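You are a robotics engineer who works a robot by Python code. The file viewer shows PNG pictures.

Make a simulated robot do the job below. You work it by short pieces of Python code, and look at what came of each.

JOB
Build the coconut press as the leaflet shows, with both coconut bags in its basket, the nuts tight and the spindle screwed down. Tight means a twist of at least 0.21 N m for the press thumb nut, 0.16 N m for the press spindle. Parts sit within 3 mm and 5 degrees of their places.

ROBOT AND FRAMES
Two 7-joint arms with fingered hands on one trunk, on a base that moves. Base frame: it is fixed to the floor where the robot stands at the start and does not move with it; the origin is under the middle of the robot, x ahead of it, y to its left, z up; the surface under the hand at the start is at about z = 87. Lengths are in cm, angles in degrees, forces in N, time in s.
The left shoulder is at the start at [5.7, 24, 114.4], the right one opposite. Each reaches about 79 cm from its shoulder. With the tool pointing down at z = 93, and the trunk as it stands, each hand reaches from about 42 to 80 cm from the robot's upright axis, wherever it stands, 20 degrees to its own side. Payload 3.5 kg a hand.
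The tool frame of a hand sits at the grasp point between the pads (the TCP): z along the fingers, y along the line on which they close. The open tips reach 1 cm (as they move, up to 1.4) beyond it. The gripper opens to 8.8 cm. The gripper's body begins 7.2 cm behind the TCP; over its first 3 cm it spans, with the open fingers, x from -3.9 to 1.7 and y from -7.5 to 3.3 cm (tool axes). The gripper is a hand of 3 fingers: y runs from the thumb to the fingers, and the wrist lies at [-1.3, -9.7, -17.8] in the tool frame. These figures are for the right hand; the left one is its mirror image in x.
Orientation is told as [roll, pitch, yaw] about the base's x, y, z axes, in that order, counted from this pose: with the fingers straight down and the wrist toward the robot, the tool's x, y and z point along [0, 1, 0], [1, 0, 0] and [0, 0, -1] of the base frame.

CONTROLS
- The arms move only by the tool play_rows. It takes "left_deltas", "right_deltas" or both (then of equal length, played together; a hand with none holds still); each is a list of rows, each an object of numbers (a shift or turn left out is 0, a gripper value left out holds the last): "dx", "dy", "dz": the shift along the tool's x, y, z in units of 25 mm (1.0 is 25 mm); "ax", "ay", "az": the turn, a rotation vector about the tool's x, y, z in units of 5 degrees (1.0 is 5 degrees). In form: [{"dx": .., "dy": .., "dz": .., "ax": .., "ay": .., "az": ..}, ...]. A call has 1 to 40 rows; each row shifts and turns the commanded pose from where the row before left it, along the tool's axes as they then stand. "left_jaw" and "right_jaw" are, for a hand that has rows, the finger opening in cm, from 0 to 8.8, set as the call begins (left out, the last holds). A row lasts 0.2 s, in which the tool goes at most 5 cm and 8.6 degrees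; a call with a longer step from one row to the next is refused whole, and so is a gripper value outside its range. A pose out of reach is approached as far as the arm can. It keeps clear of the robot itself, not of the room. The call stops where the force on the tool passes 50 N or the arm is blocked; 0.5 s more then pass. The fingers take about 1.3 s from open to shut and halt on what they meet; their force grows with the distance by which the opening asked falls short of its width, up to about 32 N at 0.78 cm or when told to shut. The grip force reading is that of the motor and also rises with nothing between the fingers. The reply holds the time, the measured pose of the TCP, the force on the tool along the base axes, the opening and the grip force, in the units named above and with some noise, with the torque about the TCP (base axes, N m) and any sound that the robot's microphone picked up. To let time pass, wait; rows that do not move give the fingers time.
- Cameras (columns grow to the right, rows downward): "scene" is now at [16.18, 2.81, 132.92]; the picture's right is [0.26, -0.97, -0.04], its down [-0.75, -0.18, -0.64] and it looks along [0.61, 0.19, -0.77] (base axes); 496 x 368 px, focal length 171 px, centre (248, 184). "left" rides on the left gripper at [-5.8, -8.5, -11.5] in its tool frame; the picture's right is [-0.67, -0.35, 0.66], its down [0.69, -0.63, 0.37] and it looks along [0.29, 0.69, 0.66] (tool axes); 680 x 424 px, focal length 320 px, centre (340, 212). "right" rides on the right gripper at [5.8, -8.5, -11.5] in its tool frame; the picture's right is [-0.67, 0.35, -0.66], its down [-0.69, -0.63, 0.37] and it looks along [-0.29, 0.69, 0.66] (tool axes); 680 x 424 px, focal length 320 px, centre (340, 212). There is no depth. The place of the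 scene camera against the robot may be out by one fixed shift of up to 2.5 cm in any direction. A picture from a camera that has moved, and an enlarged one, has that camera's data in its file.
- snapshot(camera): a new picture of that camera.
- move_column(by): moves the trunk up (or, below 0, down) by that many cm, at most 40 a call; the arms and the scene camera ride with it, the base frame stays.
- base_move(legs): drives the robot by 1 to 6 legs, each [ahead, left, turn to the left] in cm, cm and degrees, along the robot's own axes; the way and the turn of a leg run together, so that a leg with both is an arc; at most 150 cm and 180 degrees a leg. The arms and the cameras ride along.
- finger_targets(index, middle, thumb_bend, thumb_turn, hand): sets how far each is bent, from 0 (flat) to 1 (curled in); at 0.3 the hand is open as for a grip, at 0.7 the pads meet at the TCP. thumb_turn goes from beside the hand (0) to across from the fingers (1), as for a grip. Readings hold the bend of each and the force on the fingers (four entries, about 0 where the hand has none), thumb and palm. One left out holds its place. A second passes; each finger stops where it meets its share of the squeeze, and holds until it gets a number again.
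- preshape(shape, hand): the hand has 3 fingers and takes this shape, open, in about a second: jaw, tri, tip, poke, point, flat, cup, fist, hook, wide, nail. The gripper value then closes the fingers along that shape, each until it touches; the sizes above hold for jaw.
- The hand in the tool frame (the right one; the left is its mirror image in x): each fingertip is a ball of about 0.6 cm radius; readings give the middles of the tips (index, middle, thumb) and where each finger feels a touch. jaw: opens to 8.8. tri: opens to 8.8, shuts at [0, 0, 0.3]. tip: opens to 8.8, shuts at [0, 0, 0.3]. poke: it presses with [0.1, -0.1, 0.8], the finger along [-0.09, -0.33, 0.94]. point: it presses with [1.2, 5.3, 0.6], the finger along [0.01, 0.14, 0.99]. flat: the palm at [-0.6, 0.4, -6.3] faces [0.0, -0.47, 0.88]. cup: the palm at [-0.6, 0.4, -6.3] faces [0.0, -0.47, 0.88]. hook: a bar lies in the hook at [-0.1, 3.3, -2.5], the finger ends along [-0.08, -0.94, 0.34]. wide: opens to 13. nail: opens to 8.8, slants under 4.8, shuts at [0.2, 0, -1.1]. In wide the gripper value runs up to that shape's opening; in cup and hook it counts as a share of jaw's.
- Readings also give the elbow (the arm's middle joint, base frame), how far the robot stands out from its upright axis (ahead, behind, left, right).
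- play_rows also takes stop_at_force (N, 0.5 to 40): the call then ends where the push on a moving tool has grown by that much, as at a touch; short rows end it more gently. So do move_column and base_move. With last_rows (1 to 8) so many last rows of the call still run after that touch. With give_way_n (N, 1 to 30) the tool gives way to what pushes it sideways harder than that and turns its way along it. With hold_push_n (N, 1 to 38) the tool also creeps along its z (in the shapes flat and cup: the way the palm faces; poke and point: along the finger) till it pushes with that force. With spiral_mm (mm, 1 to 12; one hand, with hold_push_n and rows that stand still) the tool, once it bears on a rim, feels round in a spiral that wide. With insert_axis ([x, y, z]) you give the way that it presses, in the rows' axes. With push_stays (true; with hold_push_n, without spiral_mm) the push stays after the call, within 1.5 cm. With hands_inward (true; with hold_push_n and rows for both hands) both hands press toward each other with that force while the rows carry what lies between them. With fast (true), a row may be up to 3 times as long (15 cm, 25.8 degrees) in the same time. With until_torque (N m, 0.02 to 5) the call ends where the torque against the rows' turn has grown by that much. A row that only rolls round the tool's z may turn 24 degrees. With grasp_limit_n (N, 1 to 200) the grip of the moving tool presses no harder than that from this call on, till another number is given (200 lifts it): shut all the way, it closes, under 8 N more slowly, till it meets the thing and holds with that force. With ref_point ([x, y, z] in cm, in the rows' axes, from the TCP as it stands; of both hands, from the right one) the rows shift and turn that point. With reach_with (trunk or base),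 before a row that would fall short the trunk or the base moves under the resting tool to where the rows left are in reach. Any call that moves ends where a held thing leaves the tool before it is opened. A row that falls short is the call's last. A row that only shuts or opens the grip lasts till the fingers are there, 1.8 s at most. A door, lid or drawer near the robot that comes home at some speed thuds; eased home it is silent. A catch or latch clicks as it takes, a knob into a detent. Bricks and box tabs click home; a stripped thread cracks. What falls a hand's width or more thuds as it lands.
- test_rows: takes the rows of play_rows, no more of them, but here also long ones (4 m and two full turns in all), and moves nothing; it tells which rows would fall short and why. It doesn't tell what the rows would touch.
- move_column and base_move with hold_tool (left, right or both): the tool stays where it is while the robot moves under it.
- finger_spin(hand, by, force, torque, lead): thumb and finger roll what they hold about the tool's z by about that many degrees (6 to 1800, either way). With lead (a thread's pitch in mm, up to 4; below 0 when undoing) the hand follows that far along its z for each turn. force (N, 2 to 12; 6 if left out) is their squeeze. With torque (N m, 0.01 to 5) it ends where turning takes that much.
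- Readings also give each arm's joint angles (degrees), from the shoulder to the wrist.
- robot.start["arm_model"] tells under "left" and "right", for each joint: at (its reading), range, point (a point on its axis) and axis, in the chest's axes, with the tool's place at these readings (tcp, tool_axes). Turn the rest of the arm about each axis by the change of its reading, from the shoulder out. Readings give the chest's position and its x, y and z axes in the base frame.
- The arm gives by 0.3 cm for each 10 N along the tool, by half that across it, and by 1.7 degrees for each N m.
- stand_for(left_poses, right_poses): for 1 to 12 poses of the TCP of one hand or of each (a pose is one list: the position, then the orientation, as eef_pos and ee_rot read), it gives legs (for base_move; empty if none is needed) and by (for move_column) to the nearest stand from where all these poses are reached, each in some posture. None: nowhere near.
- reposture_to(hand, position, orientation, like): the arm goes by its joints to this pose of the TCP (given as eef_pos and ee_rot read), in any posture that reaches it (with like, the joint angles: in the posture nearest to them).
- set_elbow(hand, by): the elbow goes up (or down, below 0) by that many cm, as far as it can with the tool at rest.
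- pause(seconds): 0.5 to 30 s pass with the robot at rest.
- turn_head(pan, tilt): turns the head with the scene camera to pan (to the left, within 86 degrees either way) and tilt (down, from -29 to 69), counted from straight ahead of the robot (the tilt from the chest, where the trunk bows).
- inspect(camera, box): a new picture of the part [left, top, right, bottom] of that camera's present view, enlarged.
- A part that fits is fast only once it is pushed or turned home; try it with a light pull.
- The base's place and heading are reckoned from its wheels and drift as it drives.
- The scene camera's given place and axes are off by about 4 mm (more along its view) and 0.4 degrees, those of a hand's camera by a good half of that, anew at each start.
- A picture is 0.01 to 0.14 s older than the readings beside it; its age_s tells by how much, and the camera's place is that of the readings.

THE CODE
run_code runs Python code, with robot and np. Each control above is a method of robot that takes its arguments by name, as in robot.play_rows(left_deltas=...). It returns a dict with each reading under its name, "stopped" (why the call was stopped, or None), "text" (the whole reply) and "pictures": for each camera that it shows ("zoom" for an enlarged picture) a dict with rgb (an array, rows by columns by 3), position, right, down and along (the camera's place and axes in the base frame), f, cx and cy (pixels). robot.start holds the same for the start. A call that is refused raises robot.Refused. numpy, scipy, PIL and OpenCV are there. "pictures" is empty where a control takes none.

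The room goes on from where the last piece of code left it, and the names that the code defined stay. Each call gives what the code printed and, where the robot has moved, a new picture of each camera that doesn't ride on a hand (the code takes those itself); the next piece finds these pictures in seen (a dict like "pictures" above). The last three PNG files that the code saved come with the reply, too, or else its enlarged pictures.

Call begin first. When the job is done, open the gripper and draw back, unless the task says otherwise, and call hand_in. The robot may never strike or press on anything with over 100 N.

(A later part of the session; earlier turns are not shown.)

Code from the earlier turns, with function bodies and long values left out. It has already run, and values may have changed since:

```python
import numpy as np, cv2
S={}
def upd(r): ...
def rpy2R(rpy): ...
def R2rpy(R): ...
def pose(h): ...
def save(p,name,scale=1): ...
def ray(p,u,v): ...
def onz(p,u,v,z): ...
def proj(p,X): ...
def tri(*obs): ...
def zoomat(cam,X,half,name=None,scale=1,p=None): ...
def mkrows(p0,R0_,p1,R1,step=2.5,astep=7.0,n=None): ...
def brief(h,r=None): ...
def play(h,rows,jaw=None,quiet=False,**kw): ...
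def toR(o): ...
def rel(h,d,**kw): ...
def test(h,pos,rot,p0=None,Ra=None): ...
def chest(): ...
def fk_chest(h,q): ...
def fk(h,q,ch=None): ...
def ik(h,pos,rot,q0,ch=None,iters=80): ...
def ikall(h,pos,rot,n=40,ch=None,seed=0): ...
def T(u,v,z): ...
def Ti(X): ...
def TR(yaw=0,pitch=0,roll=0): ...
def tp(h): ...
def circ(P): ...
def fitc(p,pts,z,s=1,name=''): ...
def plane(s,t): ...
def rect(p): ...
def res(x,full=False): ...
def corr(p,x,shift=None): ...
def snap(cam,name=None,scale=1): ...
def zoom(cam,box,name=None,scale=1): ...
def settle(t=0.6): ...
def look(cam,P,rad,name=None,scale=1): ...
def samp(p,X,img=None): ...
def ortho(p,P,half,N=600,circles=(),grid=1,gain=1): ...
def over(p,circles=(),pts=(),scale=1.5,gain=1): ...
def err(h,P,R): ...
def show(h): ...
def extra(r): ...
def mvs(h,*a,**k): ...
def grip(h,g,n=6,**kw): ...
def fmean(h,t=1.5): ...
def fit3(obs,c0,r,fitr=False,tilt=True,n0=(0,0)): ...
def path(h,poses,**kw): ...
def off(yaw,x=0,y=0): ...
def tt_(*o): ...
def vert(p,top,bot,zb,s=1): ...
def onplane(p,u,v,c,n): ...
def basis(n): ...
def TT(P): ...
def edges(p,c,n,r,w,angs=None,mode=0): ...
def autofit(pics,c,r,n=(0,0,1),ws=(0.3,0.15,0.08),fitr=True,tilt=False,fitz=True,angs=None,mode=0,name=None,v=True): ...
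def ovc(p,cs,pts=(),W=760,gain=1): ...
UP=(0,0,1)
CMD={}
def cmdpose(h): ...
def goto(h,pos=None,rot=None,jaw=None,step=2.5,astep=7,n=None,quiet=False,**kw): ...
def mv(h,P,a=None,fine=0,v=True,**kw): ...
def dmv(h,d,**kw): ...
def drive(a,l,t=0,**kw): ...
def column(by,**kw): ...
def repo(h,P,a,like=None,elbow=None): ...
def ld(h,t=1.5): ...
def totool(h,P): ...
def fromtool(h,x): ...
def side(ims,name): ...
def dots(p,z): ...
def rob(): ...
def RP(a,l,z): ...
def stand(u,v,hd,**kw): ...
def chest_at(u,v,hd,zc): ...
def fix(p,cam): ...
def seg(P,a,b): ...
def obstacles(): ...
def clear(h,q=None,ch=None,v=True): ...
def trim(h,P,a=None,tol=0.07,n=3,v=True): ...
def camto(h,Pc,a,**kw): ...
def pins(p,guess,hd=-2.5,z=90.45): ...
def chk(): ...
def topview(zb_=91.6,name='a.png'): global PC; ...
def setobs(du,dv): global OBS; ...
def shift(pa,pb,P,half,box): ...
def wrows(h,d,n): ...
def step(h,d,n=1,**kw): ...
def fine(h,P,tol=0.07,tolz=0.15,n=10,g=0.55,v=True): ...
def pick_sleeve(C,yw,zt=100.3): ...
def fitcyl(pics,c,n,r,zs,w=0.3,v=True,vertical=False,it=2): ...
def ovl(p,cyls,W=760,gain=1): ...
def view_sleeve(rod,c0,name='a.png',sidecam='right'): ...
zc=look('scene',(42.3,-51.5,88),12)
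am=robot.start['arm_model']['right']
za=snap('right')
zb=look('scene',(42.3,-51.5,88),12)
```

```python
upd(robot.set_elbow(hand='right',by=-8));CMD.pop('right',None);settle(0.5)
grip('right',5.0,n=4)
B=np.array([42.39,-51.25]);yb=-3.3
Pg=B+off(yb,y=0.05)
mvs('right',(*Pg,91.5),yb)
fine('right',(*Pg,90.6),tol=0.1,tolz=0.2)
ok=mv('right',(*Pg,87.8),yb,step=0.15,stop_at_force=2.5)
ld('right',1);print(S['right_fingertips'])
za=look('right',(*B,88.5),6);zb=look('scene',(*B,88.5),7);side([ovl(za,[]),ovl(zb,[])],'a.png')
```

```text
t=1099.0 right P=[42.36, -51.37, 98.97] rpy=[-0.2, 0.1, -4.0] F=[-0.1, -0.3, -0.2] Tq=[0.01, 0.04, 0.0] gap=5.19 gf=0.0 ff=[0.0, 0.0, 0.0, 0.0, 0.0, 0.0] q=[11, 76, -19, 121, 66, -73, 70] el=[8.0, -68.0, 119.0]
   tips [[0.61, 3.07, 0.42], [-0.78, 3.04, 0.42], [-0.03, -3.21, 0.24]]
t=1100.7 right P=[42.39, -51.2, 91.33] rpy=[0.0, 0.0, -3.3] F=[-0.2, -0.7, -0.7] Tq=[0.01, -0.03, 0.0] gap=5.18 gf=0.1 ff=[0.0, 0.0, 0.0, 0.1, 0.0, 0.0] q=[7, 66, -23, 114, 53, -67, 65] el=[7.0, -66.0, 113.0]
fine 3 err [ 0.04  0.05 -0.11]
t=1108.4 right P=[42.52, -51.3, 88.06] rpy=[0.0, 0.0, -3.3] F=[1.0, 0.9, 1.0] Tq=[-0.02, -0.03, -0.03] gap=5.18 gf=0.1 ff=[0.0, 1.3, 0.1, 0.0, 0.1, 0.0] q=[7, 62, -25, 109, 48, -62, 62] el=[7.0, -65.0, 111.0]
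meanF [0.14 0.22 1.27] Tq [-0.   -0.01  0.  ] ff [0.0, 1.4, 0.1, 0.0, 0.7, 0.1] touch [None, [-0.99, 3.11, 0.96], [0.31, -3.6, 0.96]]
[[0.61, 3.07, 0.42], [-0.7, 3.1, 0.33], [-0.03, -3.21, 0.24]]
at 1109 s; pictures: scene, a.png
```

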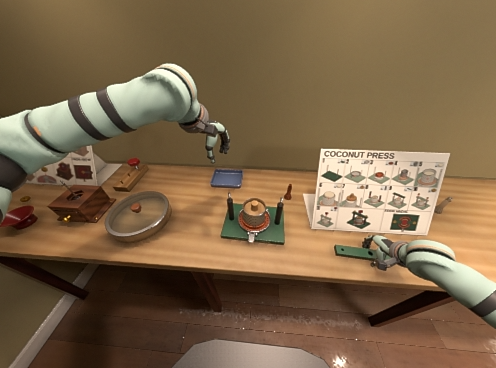

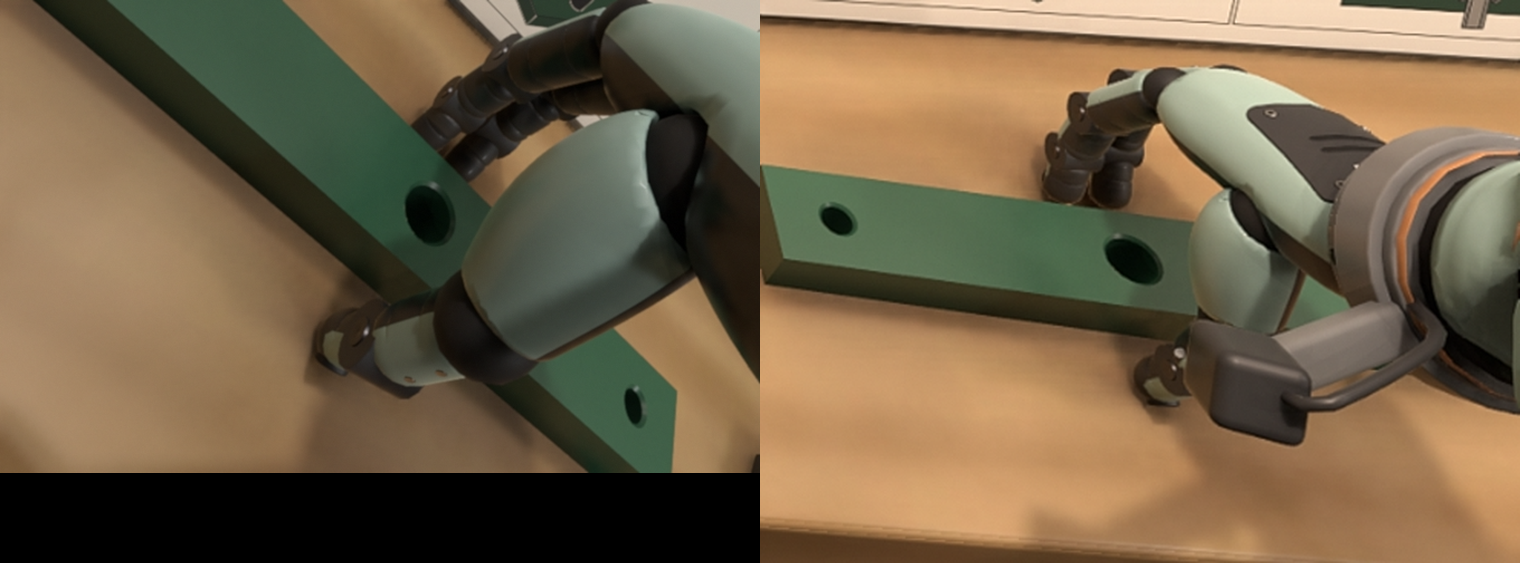

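```python
step('right',(0,0,0.2));settle(0.5)
fine('right',(*Pg,88.27),tol=0.08,tolz=0.07)
grip('right',0,grasp_limit_n=25,n=8);ld('right',1)
mvs('right',(*Pg,89.5),yb,step=0.2)
ld('right',1.5);print(S['right_fingertips'])
za=look('right',(*B,89.5),12);zb=look('scene',(*B,89.5),12);side([ovl(za,[]),ovl(zb,[])],'a.png')
```

```text
!! stopped in row 1 (right hand): the held thing left the tool; the commanded pose is now the measured one
fine 1 err [ 0.   -0.02  0.07]
t=1114.5 right P=[42.36, -51.27, 88.2] rpy=[0.0, 0.0, -3.3] F=[0.3, 0.3, -0.8] Tq=[0.01, 0.01, 0.02] gap=2.25 gf=24.8 ff=[12.5, 11.0, 0.0, 0.0, 23.5, 0.1] q=[7, 62, -25, 110, 48, -63, 63] el=[7.0, -65.0, 112.0]
   tips [[0.7, 1.92, 0.35], [-0.83, 1.81, 0.34], [-0.01, -1.96, 0.21]]
meanF [-0.36  0.01  0.32] Tq [0.02 0.   0.01] ff [12.5, 11.0, 0.2, 0.0, 23.5, 0.0] touch [[0.67, 1.63, 0.28], [-0.75, 1.63, 0.29], [0.0, -1.64, 0.24]]
t=1117.8 right P=[42.62, -51.3, 89.34] rpy=[0.0, 0.1, -3.3] F=[0.0, 0.1, -2.9] Tq=[0.03, -0.02, 0.01] gap=2.25 gf=25.0 ff=[12.4, 10.7, 0.1, 0.0, 23.3, 0.0] q=[7, 64, -24, 111, 50, -64, 63] el=[7.0, -65.0, 112.0]
meanF [ 0.08  0.04 -3.24] Tq [0.02 0.02 0.01] ff [12.4, 10.8, 0.1, 0.0, 23.3, 0.0] touch [[0.7, 1.65, 0.32], [-0.78, 1.6, 0.34], [-0.01, -1.59, 0.2]]
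[[0.7, 1.92, 0.35], [-0.83, 1.81, 0.34], [-0.01, -1.96, 0.21]]
at 1119 s; pictures: scene, a.png
```

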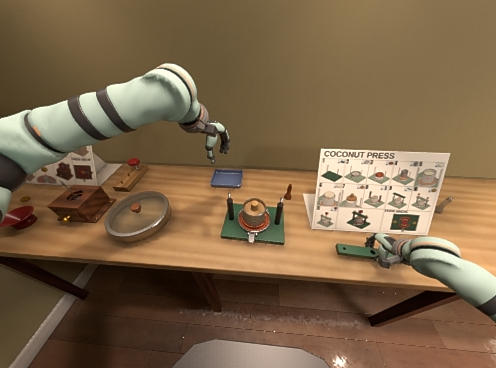

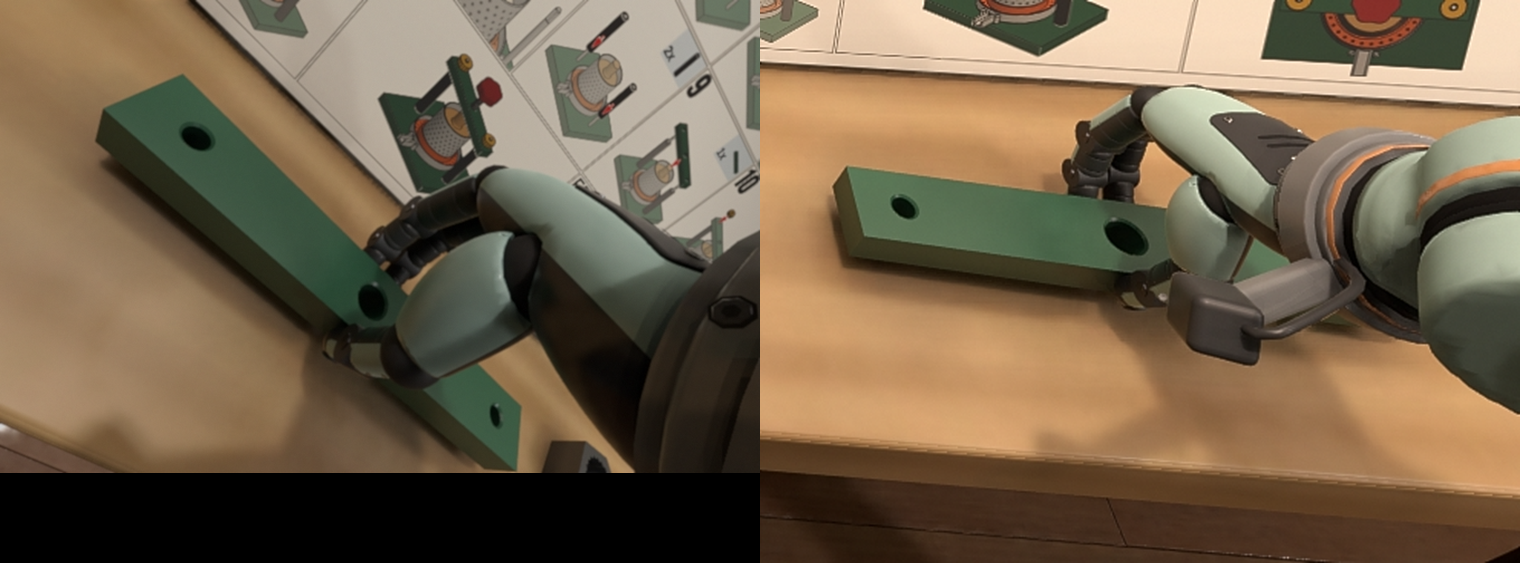

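```python
mvs('left',(50,12,118),-45)
mvs('right',(42.3,-51.3,100),yb,step=1.0)
mvs('right',(43,-45,109),yb,step=1.2)
test('right',T(51.7,-11.7,109),TR(-2))
mvs('right',(47,-28,109),-2,step=1.2)
mvs('right',(51.7,-11.7,108),-2,step=1.2)
ld('right',1)
snap('right','a.png',1.5);zb=look('scene',(51.7,-11.7,103),14,'b.png',2)
```

```text
t=1121.6 left P=[49.84, 11.71, 118.13] rpy=[0.3, -0.3, -45.0] F=[-0.0, 0.2, 0.8] Tq=[-0.0, -0.04, 0.03] gap=3.98 gf=0.1 ff=[0.1, 0.0, 0.1, 0.0, 0.0, 0.1] q=[64, 75, -42, 99, 121, -81, 15] el=[20.0, 34.0, 129.0]
t=1124.9 right P=[42.31, -51.3, 99.89] rpy=[0.0, 0.1, -3.3] F=[1.3, -0.4, -3.0] Tq=[-0.0, -0.01, 0.0] gap=2.27 gf=25.0 ff=[12.3, 11.2, 0.0, 0.0, 23.6, 0.0] q=[11, 76, -18, 122, 68, -74, 70] el=[8.0, -68.0, 119.0]
t=1128.1 right P=[43.1, -45.12, 108.86] rpy=[-0.1, 0.1, -3.3] F=[-0.6, -0.3, -3.1] Tq=[0.0, 0.01, 0.02] gap=2.27 gf=25.3 ff=[12.8, 11.5, 0.1, 0.1, 24.3, 0.1] q=[32, 78, -23, 128, 84, -95, 86] el=[14.0, -67.0, 122.0]
every row is in reach
right fingertips at the last pose, as now bent (base frame): [[54.0, 8.9, 108.7], [54.5, 7.5, 108.7], [50.6, 7.0, 108.8]]
t=1132.7 right P=[47.07, -28.23, 108.84] rpy=[-0.3, 0.1, -2.1] F=[0.0, 0.3, -4.0] Tq=[-0.0, -0.01, 0.0] gap=2.27 gf=25.5 ff=[12.2, 12.3, 0.1, 0.1, 24.3, 0.1] q=[59, 49, -47, 120, 84, -119, 111] el=[28.0, -55.0, 119.0]
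t=1136.8 right P=[51.83, -11.71, 107.8] rpy=[-0.3, 0.1, -2.1] F=[0.1, 0.2, -2.6] Tq=[0.04, 0.02, 0.0] gap=2.22 gf=24.8 ff=[12.4, 11.5, 0.0, 0.1, 23.8, 0.0] q=[73, 20, -55, 90, 75, -118, 113] el=[33.0, -39.0, 120.0]
meanF [-0.15 -0.08 -3.43] Tq [-0.   -0.03  0.02] ff [11.8, 12.6, 0.0, 0.1, 24.4, 0.0] touch [[0.73, 1.52, 0.26], [-0.7, 1.63, 0.31], [-0.11, -1.48, 0.25]]
at 1138 s; pictures: scene, a.png, b.png
```

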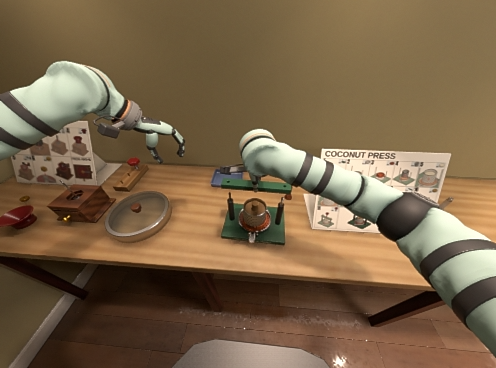

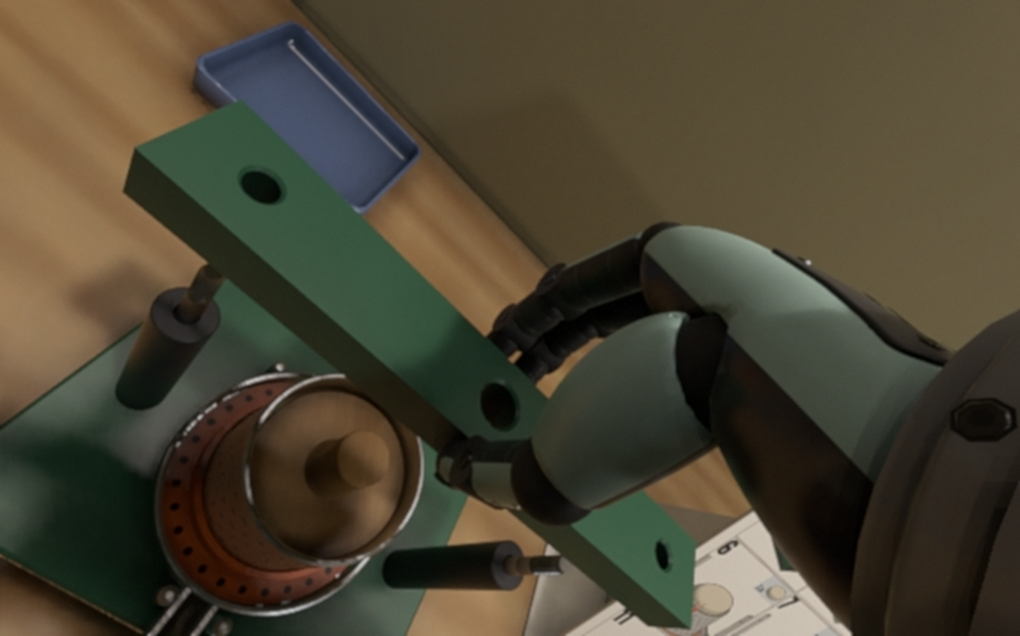

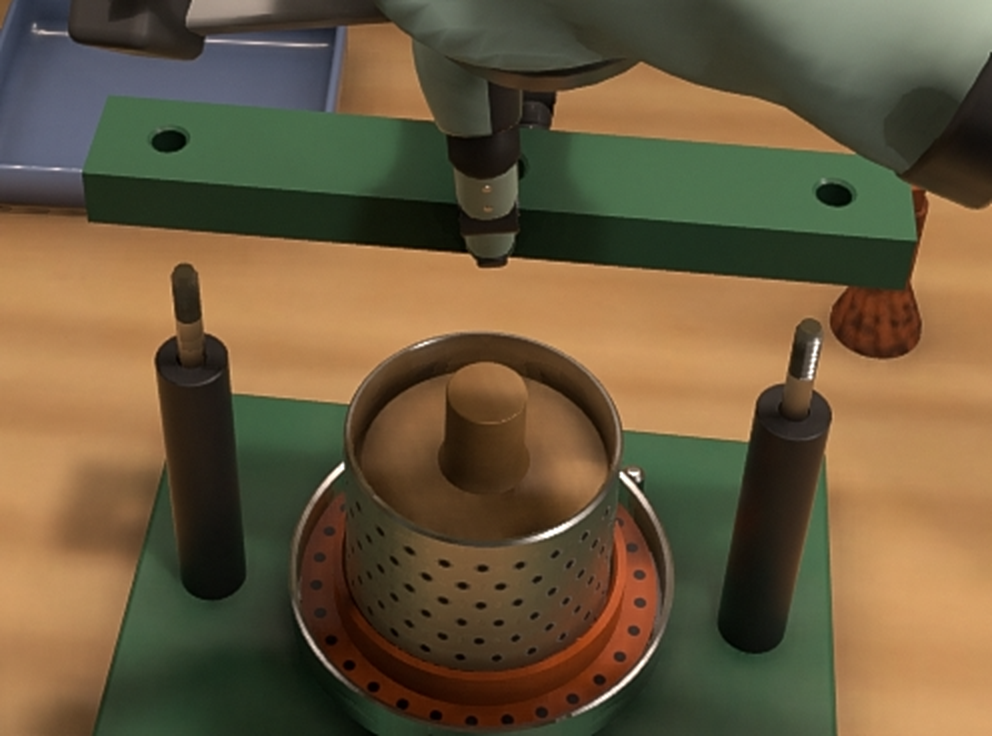

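```python
test('left',T(55,11,106),TR(-85))
mvs('left',(55,11,106),-85)
clear('left')
HL0=fromtool('right',[8.8,0,-0.55]);HR0=fromtool('right',[-8.8,0,-0.55]);print(HL0,HR0)
ps={}
ps['sL']=look('scene',(51.9,-2.9,105),4.5);ps['sR']=look('scene',(51.4,-20.5,105),4.5)
ps['lL']=look('left',(51.9,-2.9,105.5),5);ps['lR']=look('left',(51.4,-20.5,105.5),6)
ps['rL']=look('right',(51.9,-2.9,105.5),5);ps['rR']=look('right',(51.4,-20.5,105.5),6)
side([ps['sL'],ps['sR']],'a.png');side([ps['lL'],ps['lR']],'b.png');side([ps['rL'],ps['rR']],'c.png')
```

```text
every row is in reach
left fingertips at the last pose, as now bent (base frame): [[48.0, 27.2, 105.6], [49.4, 27.9, 105.5], [46.3, 32.3, 105.7]]
t=1140.9 left P=[55.0, 11.0, 106.05] rpy=[0.2, 0.0, -84.8] F=[0.5, -0.9, -0.1] Tq=[-0.01, -0.02, 0.02] gap=3.98 gf=0.0 ff=[0.0, 0.0, 0.0, 0.0, 0.0, 0.0] q=[62, 51, -42, 63, 135, -100, -36] el=[27.0, 27.0, 121.0]
   clear [(13.2, 'hand', 'rods'), (19.7, 'wrist', 'rods'), (23.6, 'hand', 'table'), (24.3, 'camarm', 'rods')]
[ 52.16412254  -2.93012056 108.30391521] [ 51.51936284 -20.51806509 108.39606803]
at 1141 s; pictures: scene, a.png, b.png, c.png
```

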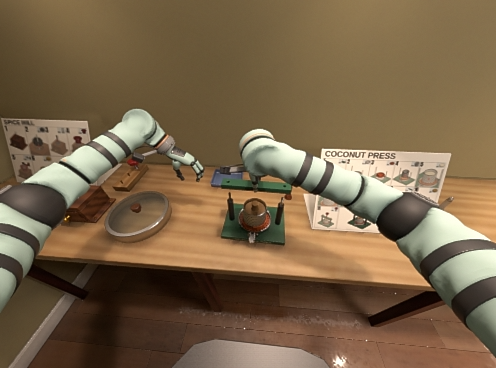

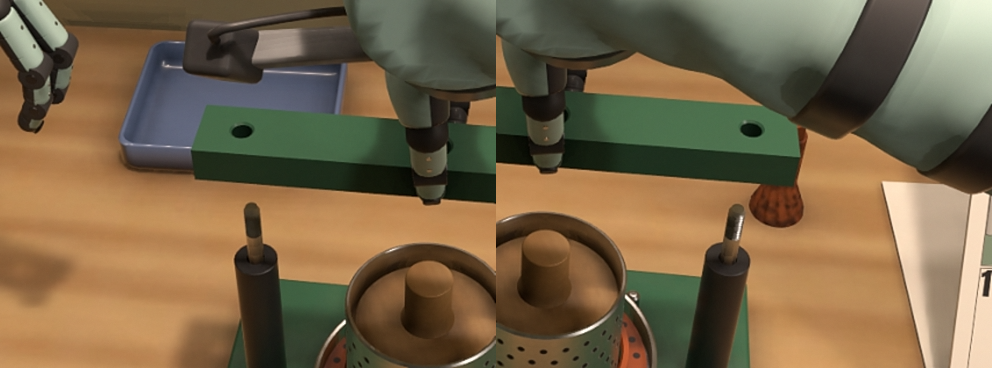

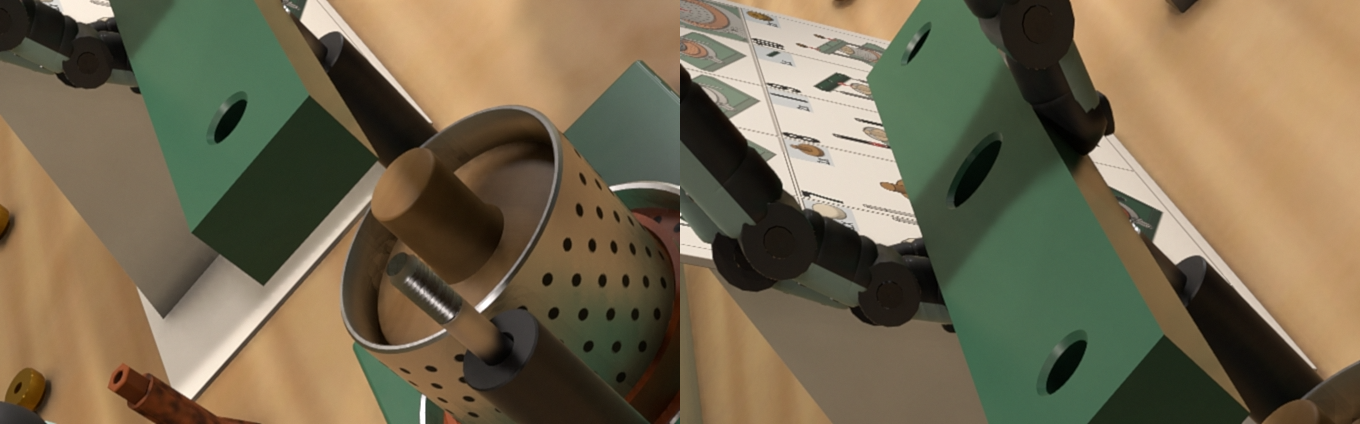

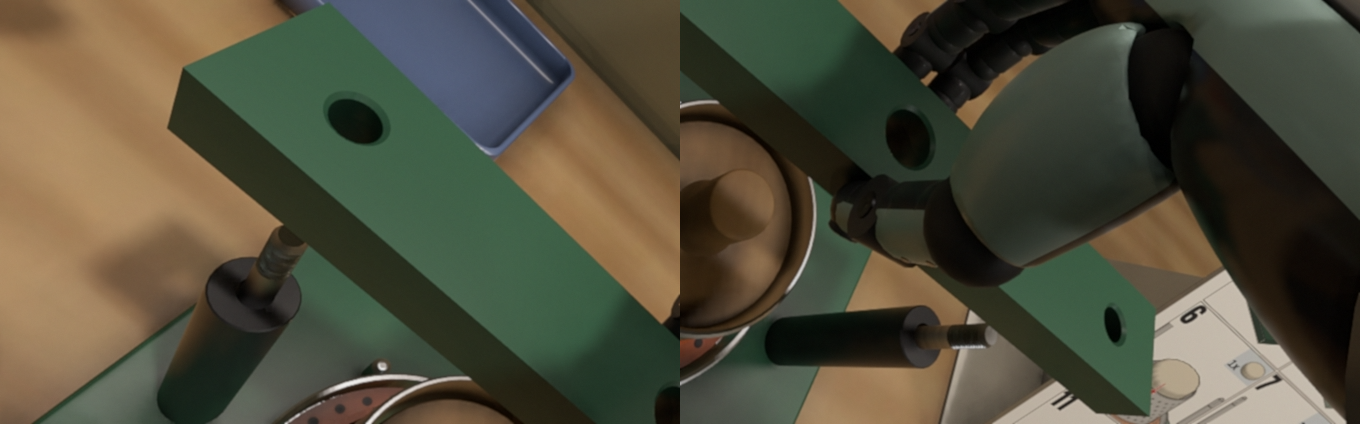

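```python
q=lambda k,x,y:(ps[k],x,y,1)
hl=tt_(q('sL',242.5,130.5),q('lL',227,118),q('rL',356.5,118));print('hl',hl)
hr=tt_(q('sR',256,128.5),q('lR',235.5,44),q('rR',436,323));print('hr',hr)
print('hr sr',tt_(q('sR',256,128.5),q('rR',436,323)))
rl=tt_(q('sL',251,207.5),q('lL',398,263),q('rL',291,235));print('rl',rl)
rr=tt_(q('sR',241,209),q('rR',312,336));print('rr',rr)
st=tt_(q('sL',430,282),q('lL',403,184),q('rR',62,203));print('stem',st)
print('sleeveL top',tt_(q('sL',256,258),q('lL',500,348),q('rL',253,295)))
print('corner top',tt_(q('sL',192,151),q('lL',310,96),q('rL',183,69)),'bottom',tt_(q('sL',195,179),q('lL',378,160),q('rL',167,128)))
print('far corner top',tt_(q('sL',207,106),q('lL',192,232),q('rL',328,4)))
```

```text
hl (array([ 51.93,  -2.88, 108.15]), [0.09, 0.04, 0.12])
hr (array([ 51.69, -20.62, 108.15]), [0.11, 0.04, 0.14])
hr sr (array([ 51.64, -20.59, 108.21]), [0.12, 0.12])
rl (array([ 51.9 ,  -2.94, 103.19]), [0.09, 0.04, 0.11])
rr (array([ 51.39, -20.61, 103.31]), [0.13, 0.13])
stem (array([ 51.63, -11.79,  99.13]), [0.15, 0.06, 0.11])
sleeveL top (array([51.83, -2.93, 99.57]), [0.03, 0.02, 0.05])
corner top (array([ 50.36,  -0.87, 108.13]), [0.09, 0.04, 0.12]) bottom (array([ 50.36,  -0.84, 106.37]), [0.07, 0.03, 0.1])
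far corner top (array([ 53.53,  -0.92, 108.12]), [0.1, 0.03, 0.13])
at 1141 s; pictures: none, as the robot has not moved
```

```python
P0=Ti(pose('right')[0]);print(P0,tp('right'))
Q=np.array([P0[0]-0.14,P0[1]-0.04,105.05])
mvs('right',Q,(-2.75,0,0),step=0.5,stop_at_force=3)
fine('right',Q,tol=0.06);show('right')
def barview():
    ps['sL']=look('scene',(51.9,-2.9,104),3);ps['sR']=look('scene',(51.4,-20.5,104),3)
    ps['lL']=look('left',(51.9,-2.9,103.5),5);ps['lR']=look('left',(51.4,-20.5,105.5),4)
    ps['rL']=look('right',(51.9,-2.9,103.5),5);ps['rR']=look('right',(51.4,-20.5,103.5),5)
    side([ps['sL'],ps['sR']],'a.png');side([ps['lL'],ps['lR']],'b.png');side([ps['rL'],ps['rR']],'c.png')
barview()
```

```text
[ 51.84067789 -11.72693549 107.8       ] (array([ 51.84, -11.73, 107.8 ]), array([-0.3,  0.1, -2.1]))
t=1143.6 right P=[51.75, -11.85, 104.75] rpy=[0.2, 0.1, -2.6] F=[-0.8, -0.0, -3.1] Tq=[0.0, 0.01, 0.02] gap=2.22 gf=25.4 ff=[11.6, 12.0, 0.0, 0.1, 23.5, 0.0] q=[70, 20, -57, 89, 71, -115, 112] el=[32.0, -40.0, 117.0]
fine 7 err [0.06 0.   0.1 ]
t=1150.8 right P=[51.64, -11.77, 104.95] rpy=[0.2, 0.1, -2.6] F=[0.0, 0.0, -3.3] Tq=[-0.02, -0.02, -0.01] gap=2.22 gf=24.6 ff=[11.6, 12.1, 0.1, 0.0, 23.9, 0.0] q=[70, 20, -57, 90, 71, -115, 113] el=[33.0, -40.0, 118.0]
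at 1151 s; pictures: scene, a.png, b.png, c.png
```

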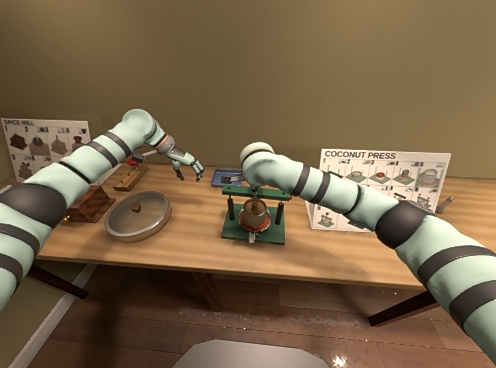

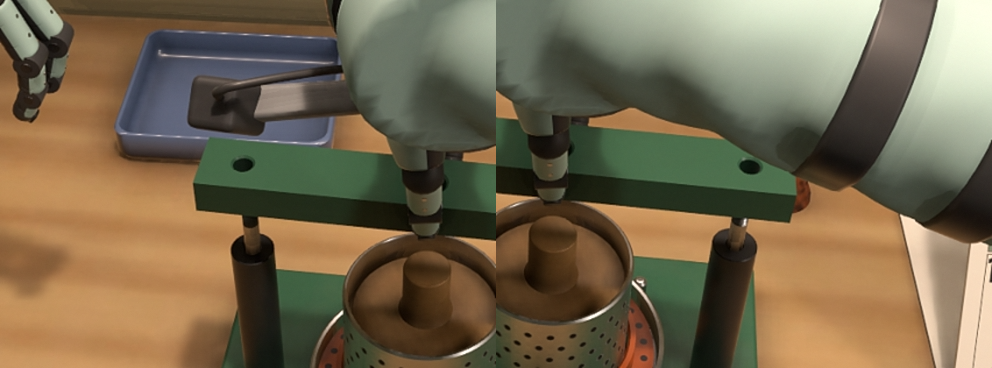

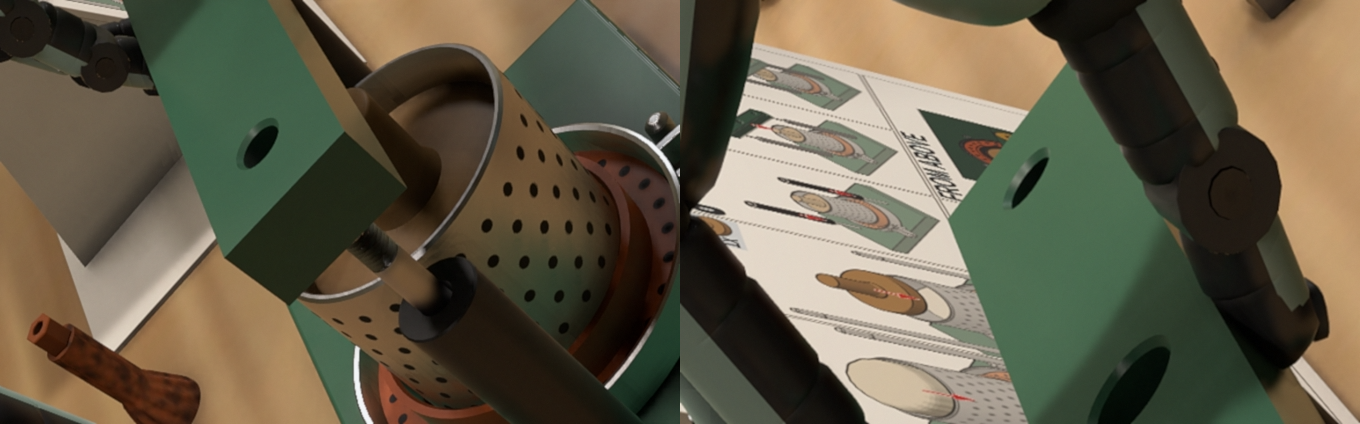

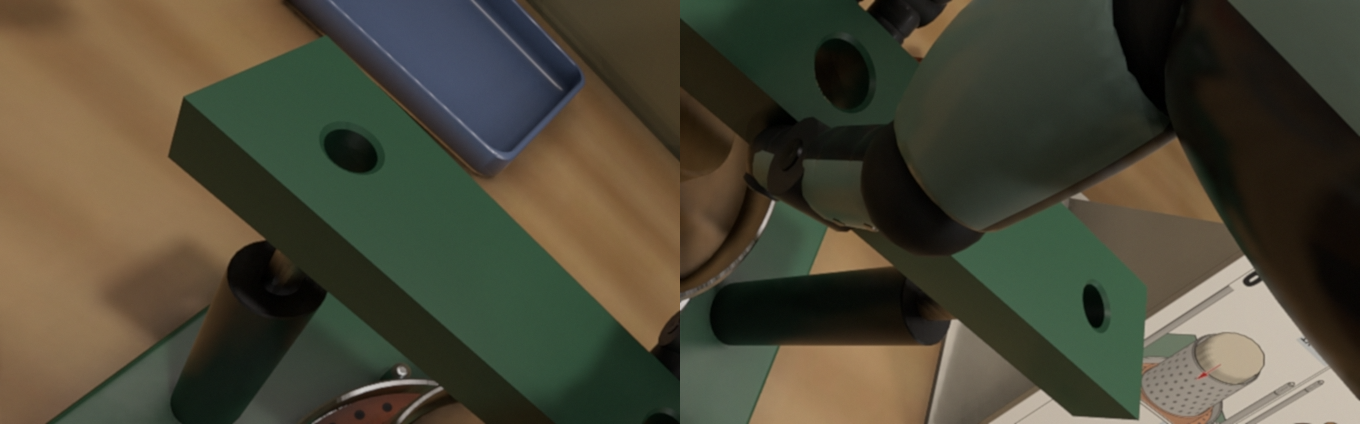

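```python
hl=tt_(q('sL',243,164.5),q('lL',258,143),q('rL',351.5,148));print('hl',hl,'rod',rl[0])
hr=tt_(q('sR',253.5,166.5),q('lR',346,178),q('rR',418,306));print('hr',hr)
print('hr sr',tt_(q('sR',253.5,166.5),q('rR',418,306)),'rod',rr[0])
```

```text
hl (array([ 51.8 ,  -2.92, 105.39]), [0.03, 0.03, 0.01]) rod [ 51.9   -2.94 103.19]
hr (array([ 51.14, -20.59, 105.36]), [0.09, 0.11, 0.14])
hr sr (array([ 50.93, -20.48, 105.55]), [0.03, 0.03]) rod [ 51.39 -20.61 103.31]
at 1151 s; pictures: none, as the robot has not moved
```

```python
for k,x,y in (('sR',253.5,166.5),('lR',346,178),('rR',418,306)):
    print(k,Ti(ps[k]['position']).round(1),[Ti(onz(ps[k],x,y,z)).round(2) for z in (105.3,105.4)])
ps['sR2']=look('scene',(51.4,-20.5,102.5),1.5)
zz=[np.arange(-8,-1,.3),np.arange(-7,-1,.3)]
c,n=fitcyl([ps['sR'],ps['rR']],(51.39,-20.6,99.55),UP,1.07,zz,w=0.3,vertical=True)
side([ortho(ps[k],(51.3,-20.6,105.35),2.5,N=500,grid=0.5,gain=1.4) for k in ('sR2','lR','rR')]+[ovl(ps['rR'],[(c,n,1.08,-10.45,0)],gain=1.5)],'a.png')
```

```text
sR [ 12.1 -13.1 144. ] [array([ 51.14, -20.52, 105.3 ]), array([ 51.04, -20.5 , 105.4 ])]
lR [ 48.   19.2 117.5] [array([ 51.26, -20.68, 105.3 ]), array([ 51.23, -20.35, 105.4 ])]
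rR [ 43.2  -5.6 116.4] [array([ 51.15, -20.87, 105.3 ]), array([ 51.08, -20.73, 105.4 ])]
cyl c [ 51.26 -20.57  99.55] slope [0. 0.] dia 2.11 n [22, 20] res [-0.0, -0.0]
at 1151 s; pictures: a.png
```

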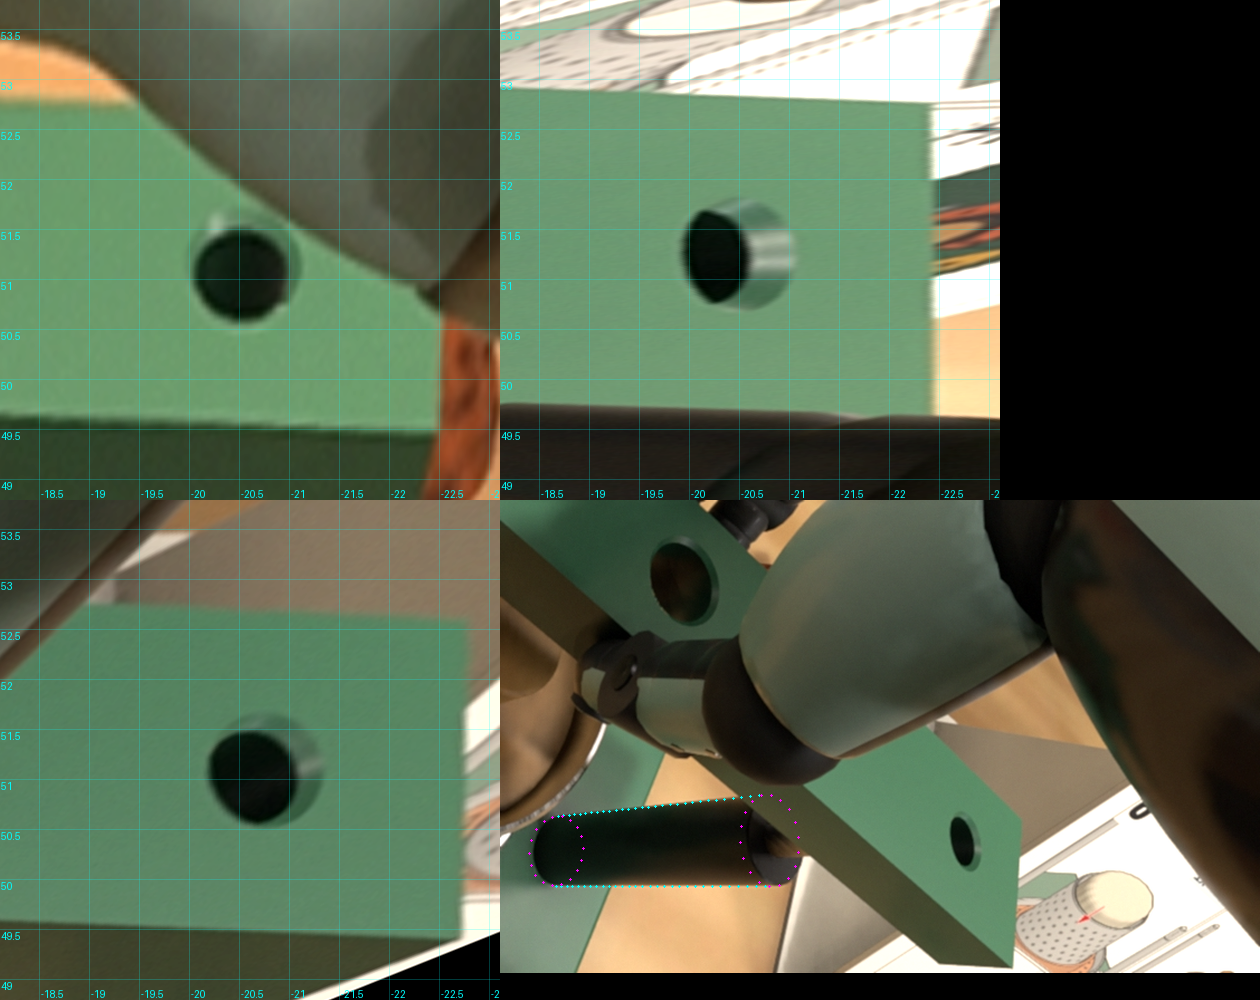

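```python
Q=Ti(pose('right')[0])+np.array([0.1,-0.02,0])
fine('right',Q,tol=0.05);show('right')
for k in range(5):
    r=step('right',(0,0,-0.3),2,stop_at_force=3);settle(0.5);show('right')
    if r['stopped']: break
    e=Q[:2]-Ti(pose('right')[0])[:2]
    if np.linalg.norm(e)>0.1: fine('right',(*Q[:2],Ti(pose('right')[0])[2]),tol=0.08,tolz=0.3,n=4)
ld('right',1);barview()
```

```text
fine 9 err [-0.05 -0.    0.01]
t=1160.5 right P=[51.8, -11.79, 104.94] rpy=[0.2, 0.1, -2.6] F=[-0.2, -0.2, -3.7] Tq=[0.04, 0.02, 0.02] gap=2.22 gf=25.2 ff=[12.0, 11.9, 0.0, 0.0, 23.7, 0.1] q=[70, 20, -57, 89, 71, -115, 112] el=[32.0, -40.0, 117.0]
t=1161.9 right P=[51.82, -11.77, 104.69] rpy=[0.2, 0.0, -2.6] F=[0.4, -0.5, -2.8] Tq=[0.0, 0.01, 0.01] gap=2.2 gf=24.5 ff=[12.1, 13.0, 0.0, 0.1, 25.1, 0.0] q=[70, 20, -57, 89, 70, -114, 112] el=[33.0, -40.0, 118.0]
t=1163.3 right P=[51.82, -11.81, 104.38] rpy=[0.1, 0.0, -2.6] F=[0.4, -1.5, -2.2] Tq=[-0.07, 0.05, -0.01] gap=2.27 gf=25.2 ff=[11.9, 11.4, 0.0, 0.1, 23.1, 0.0] q=[70, 20, -57, 89, 70, -114, 112] el=[33.0, -39.0, 118.0]
t=1164.5 right P=[51.83, -11.81, 104.14] rpy=[0.2, 0.1, -2.6] F=[-1.0, 0.2, -2.0] Tq=[-0.01, 0.01, -0.01] gap=2.25 gf=25.1 ff=[12.1, 11.0, 0.1, 0.0, 23.3, 0.0] q=[70, 20, -58, 89, 70, -114, 112] el=[33.0, -40.0, 117.0]
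t=1165.8 right P=[51.72, -11.74, 103.71] rpy=[0.1, 0.1, -2.9] F=[1.0, -1.2, -2.2] Tq=[0.01, -0.0, 0.1] gap=2.29 gf=25.1 ff=[11.3, 11.1, 0.0, 0.0, 22.3, 0.1] q=[69, 19, -58, 89, 69, -114, 112] el=[32.0, -39.0, 117.0]
t=1167.2 right P=[51.68, -11.85, 103.59] rpy=[0.1, 0.1, -2.8] F=[-1.7, 0.3, -3.3] Tq=[0.03, -0.02, 0.11] gap=2.28 gf=24.6 ff=[11.1, 10.9, 0.0, 0.1, 22.8, 0.1] q=[69, 19, -58, 88, 69, -113, 112] el=[32.0, -40.0, 117.0]
meanF [-0.49 -0.08 -2.84] Tq [0.   0.01 0.03] ff [11.7, 10.8, 0.1, 0.0, 23.2, 0.1] touch [[0.85, 1.42, 0.25], [-0.8, 1.57, 0.28], [-0.01, -1.64, 0.28]]
at 1168 s; pictures: scene, a.png, b.png, c.png
```

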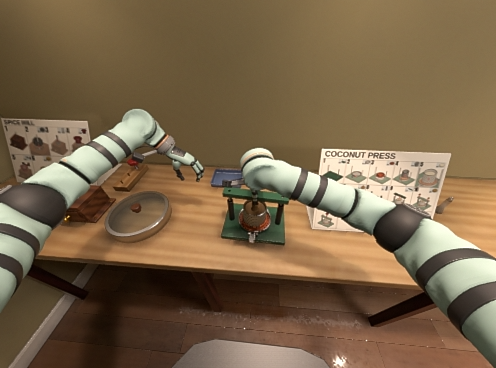

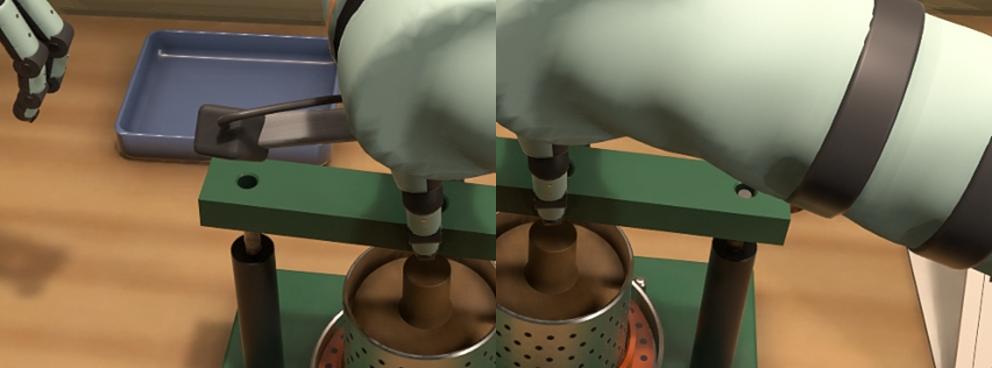

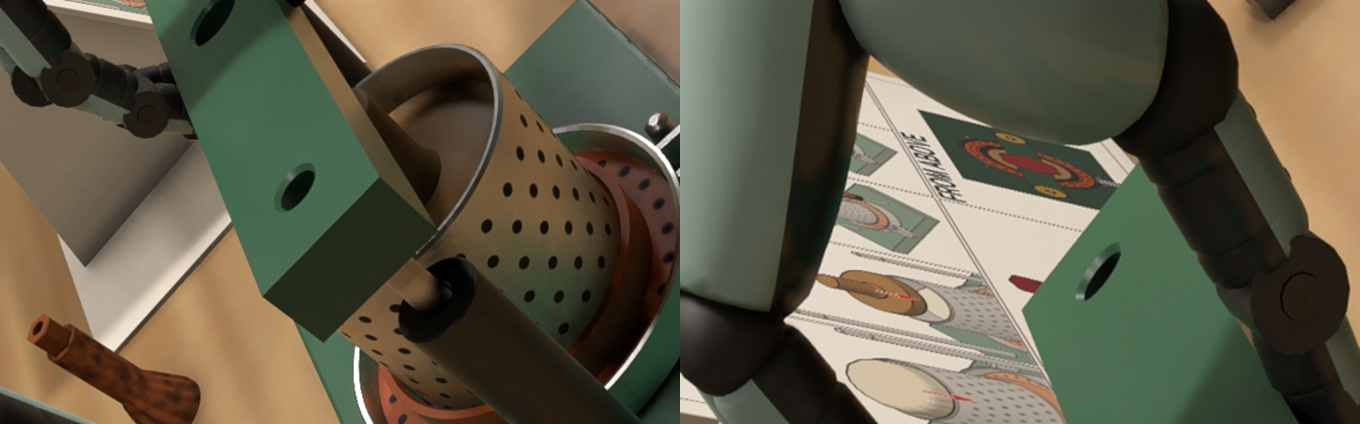

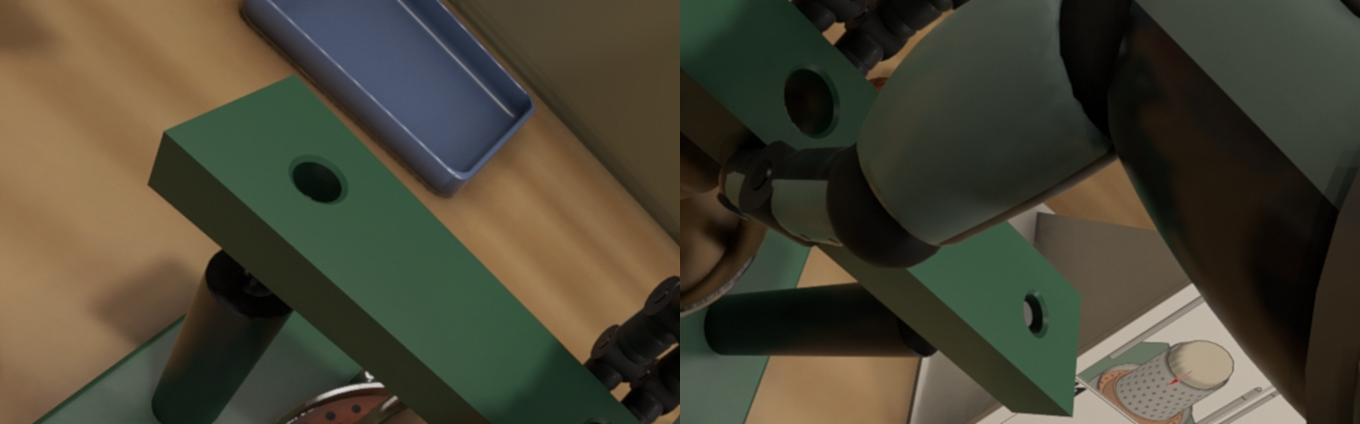

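```python
print('hl',tt_(q('sL',247,181.5),q('lL',294,187),q('rL',317.5,179)))
print('hr',tt_(q('sR',249,191),q('lR',418,271),q('rR',355,313)))
```

```text
hl (array([ 52.  ,  -2.96, 104.13]), [0.07, 0.04, 0.03])
hr (array([ 51.41, -20.63, 103.51]), [0.09, 0.11, 0.07])
at 1168 s; pictures: none, as the robot has not moved
```

```python
for k in range(8):
    z=Ti(pose('right')[0])[2]
    if z<100.75: break
    r=step('right',(0,0,-min(0.5,z-100.6)),3,stop_at_force=5);settle(0.5);show('right')
    if r['stopped']: break
ld('right',1)
zb=look('scene',(51.7,-11.7,100),10);zl=look('left',(51.9,-2.9,101),6);zr=look('right',(51.4,-20.5,101),6)
side([ovl(zb,[]),ovl(zl,[]),ovl(zr,[])],'a.png')
```

```text
t=1169.6 right P=[51.84, -11.78, 102.92] rpy=[-0.0, 0.1, -2.9] F=[0.2, 0.2, -3.0] Tq=[0.02, -0.01, 0.02] gap=2.21 gf=24.8 ff=[11.8, 10.9, 0.1, 0.1, 23.1, 0.1] q=[69, 19, -58, 88, 68, -112, 112] el=[32.0, -39.0, 117.0]
t=1171.0 right P=[51.8, -11.79, 102.31] rpy=[-0.0, 0.1, -2.9] F=[-0.3, -0.5, -4.0] Tq=[-0.0, -0.01, 0.04] gap=2.23 gf=24.8 ff=[12.1, 10.9, 0.0, 0.0, 22.9, 0.1] q=[68, 19, -59, 88, 67, -112, 111] el=[32.0, -40.0, 117.0]
t=1172.4 right P=[51.91, -11.69, 101.87] rpy=[-0.0, 0.1, -2.9] F=[-1.2, 0.3, -4.2] Tq=[-0.01, -0.04, 0.03] gap=2.23 gf=24.9 ff=[11.7, 11.2, 0.0, 0.1, 23.3, 0.1] q=[68, 19, -59, 88, 66, -111, 111] el=[32.0, -39.0, 116.0]
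t=1173.8 right P=[51.87, -11.77, 101.5] rpy=[0.1, 0.1, -2.9] F=[-1.7, -0.7, -3.9] Tq=[-0.01, -0.01, 0.04] gap=2.23 gf=25.3 ff=[11.7, 10.8, 0.1, 0.0, 23.5, 0.0] q=[68, 19, -59, 87, 65, -110, 110] el=[32.0, -39.0, 116.0]
t=1175.3 right P=[51.73, -11.84, 101.01] rpy=[0.1, 0.0, -3.0] F=[0.8, -0.7, 0.5] Tq=[-0.03, -0.07, 0.01] gap=2.24 gf=24.5 ff=[12.4, 12.6, 0.0, 0.0, 23.5, 0.0] q=[67, 19, -60, 87, 65, -110, 111] el=[32.0, -40.0, 116.0]
   !! stopped in row 3 (right hand): the force on the tool changed by as much as was asked; the commanded pose now lies on the row's line, as far along as the tool got
t=1177.1 right P=[51.76, -11.85, 101.02] rpy=[-0.0, 0.1, -2.9] F=[0.6, 0.6, -1.4] Tq=[-0.02, -0.0, 0.05] gap=2.22 gf=25.0 ff=[12.4, 12.2, 0.0, 0.0, 24.5, 0.0] q=[67, 19, -60, 87, 65, -110, 110] el=[32.0, -40.0, 116.0]
meanF [ 0.34 -0.07 -1.29] Tq [ 0.   -0.04  0.05] ff [12.4, 12.2, 0.0, 0.0, 24.4, 0.0] touch [[0.84, 1.59, 0.24], [-0.82, 1.51, 0.27], [-0.02, -1.72, 0.19]]
at 1178 s; pictures: scene, a.png
```

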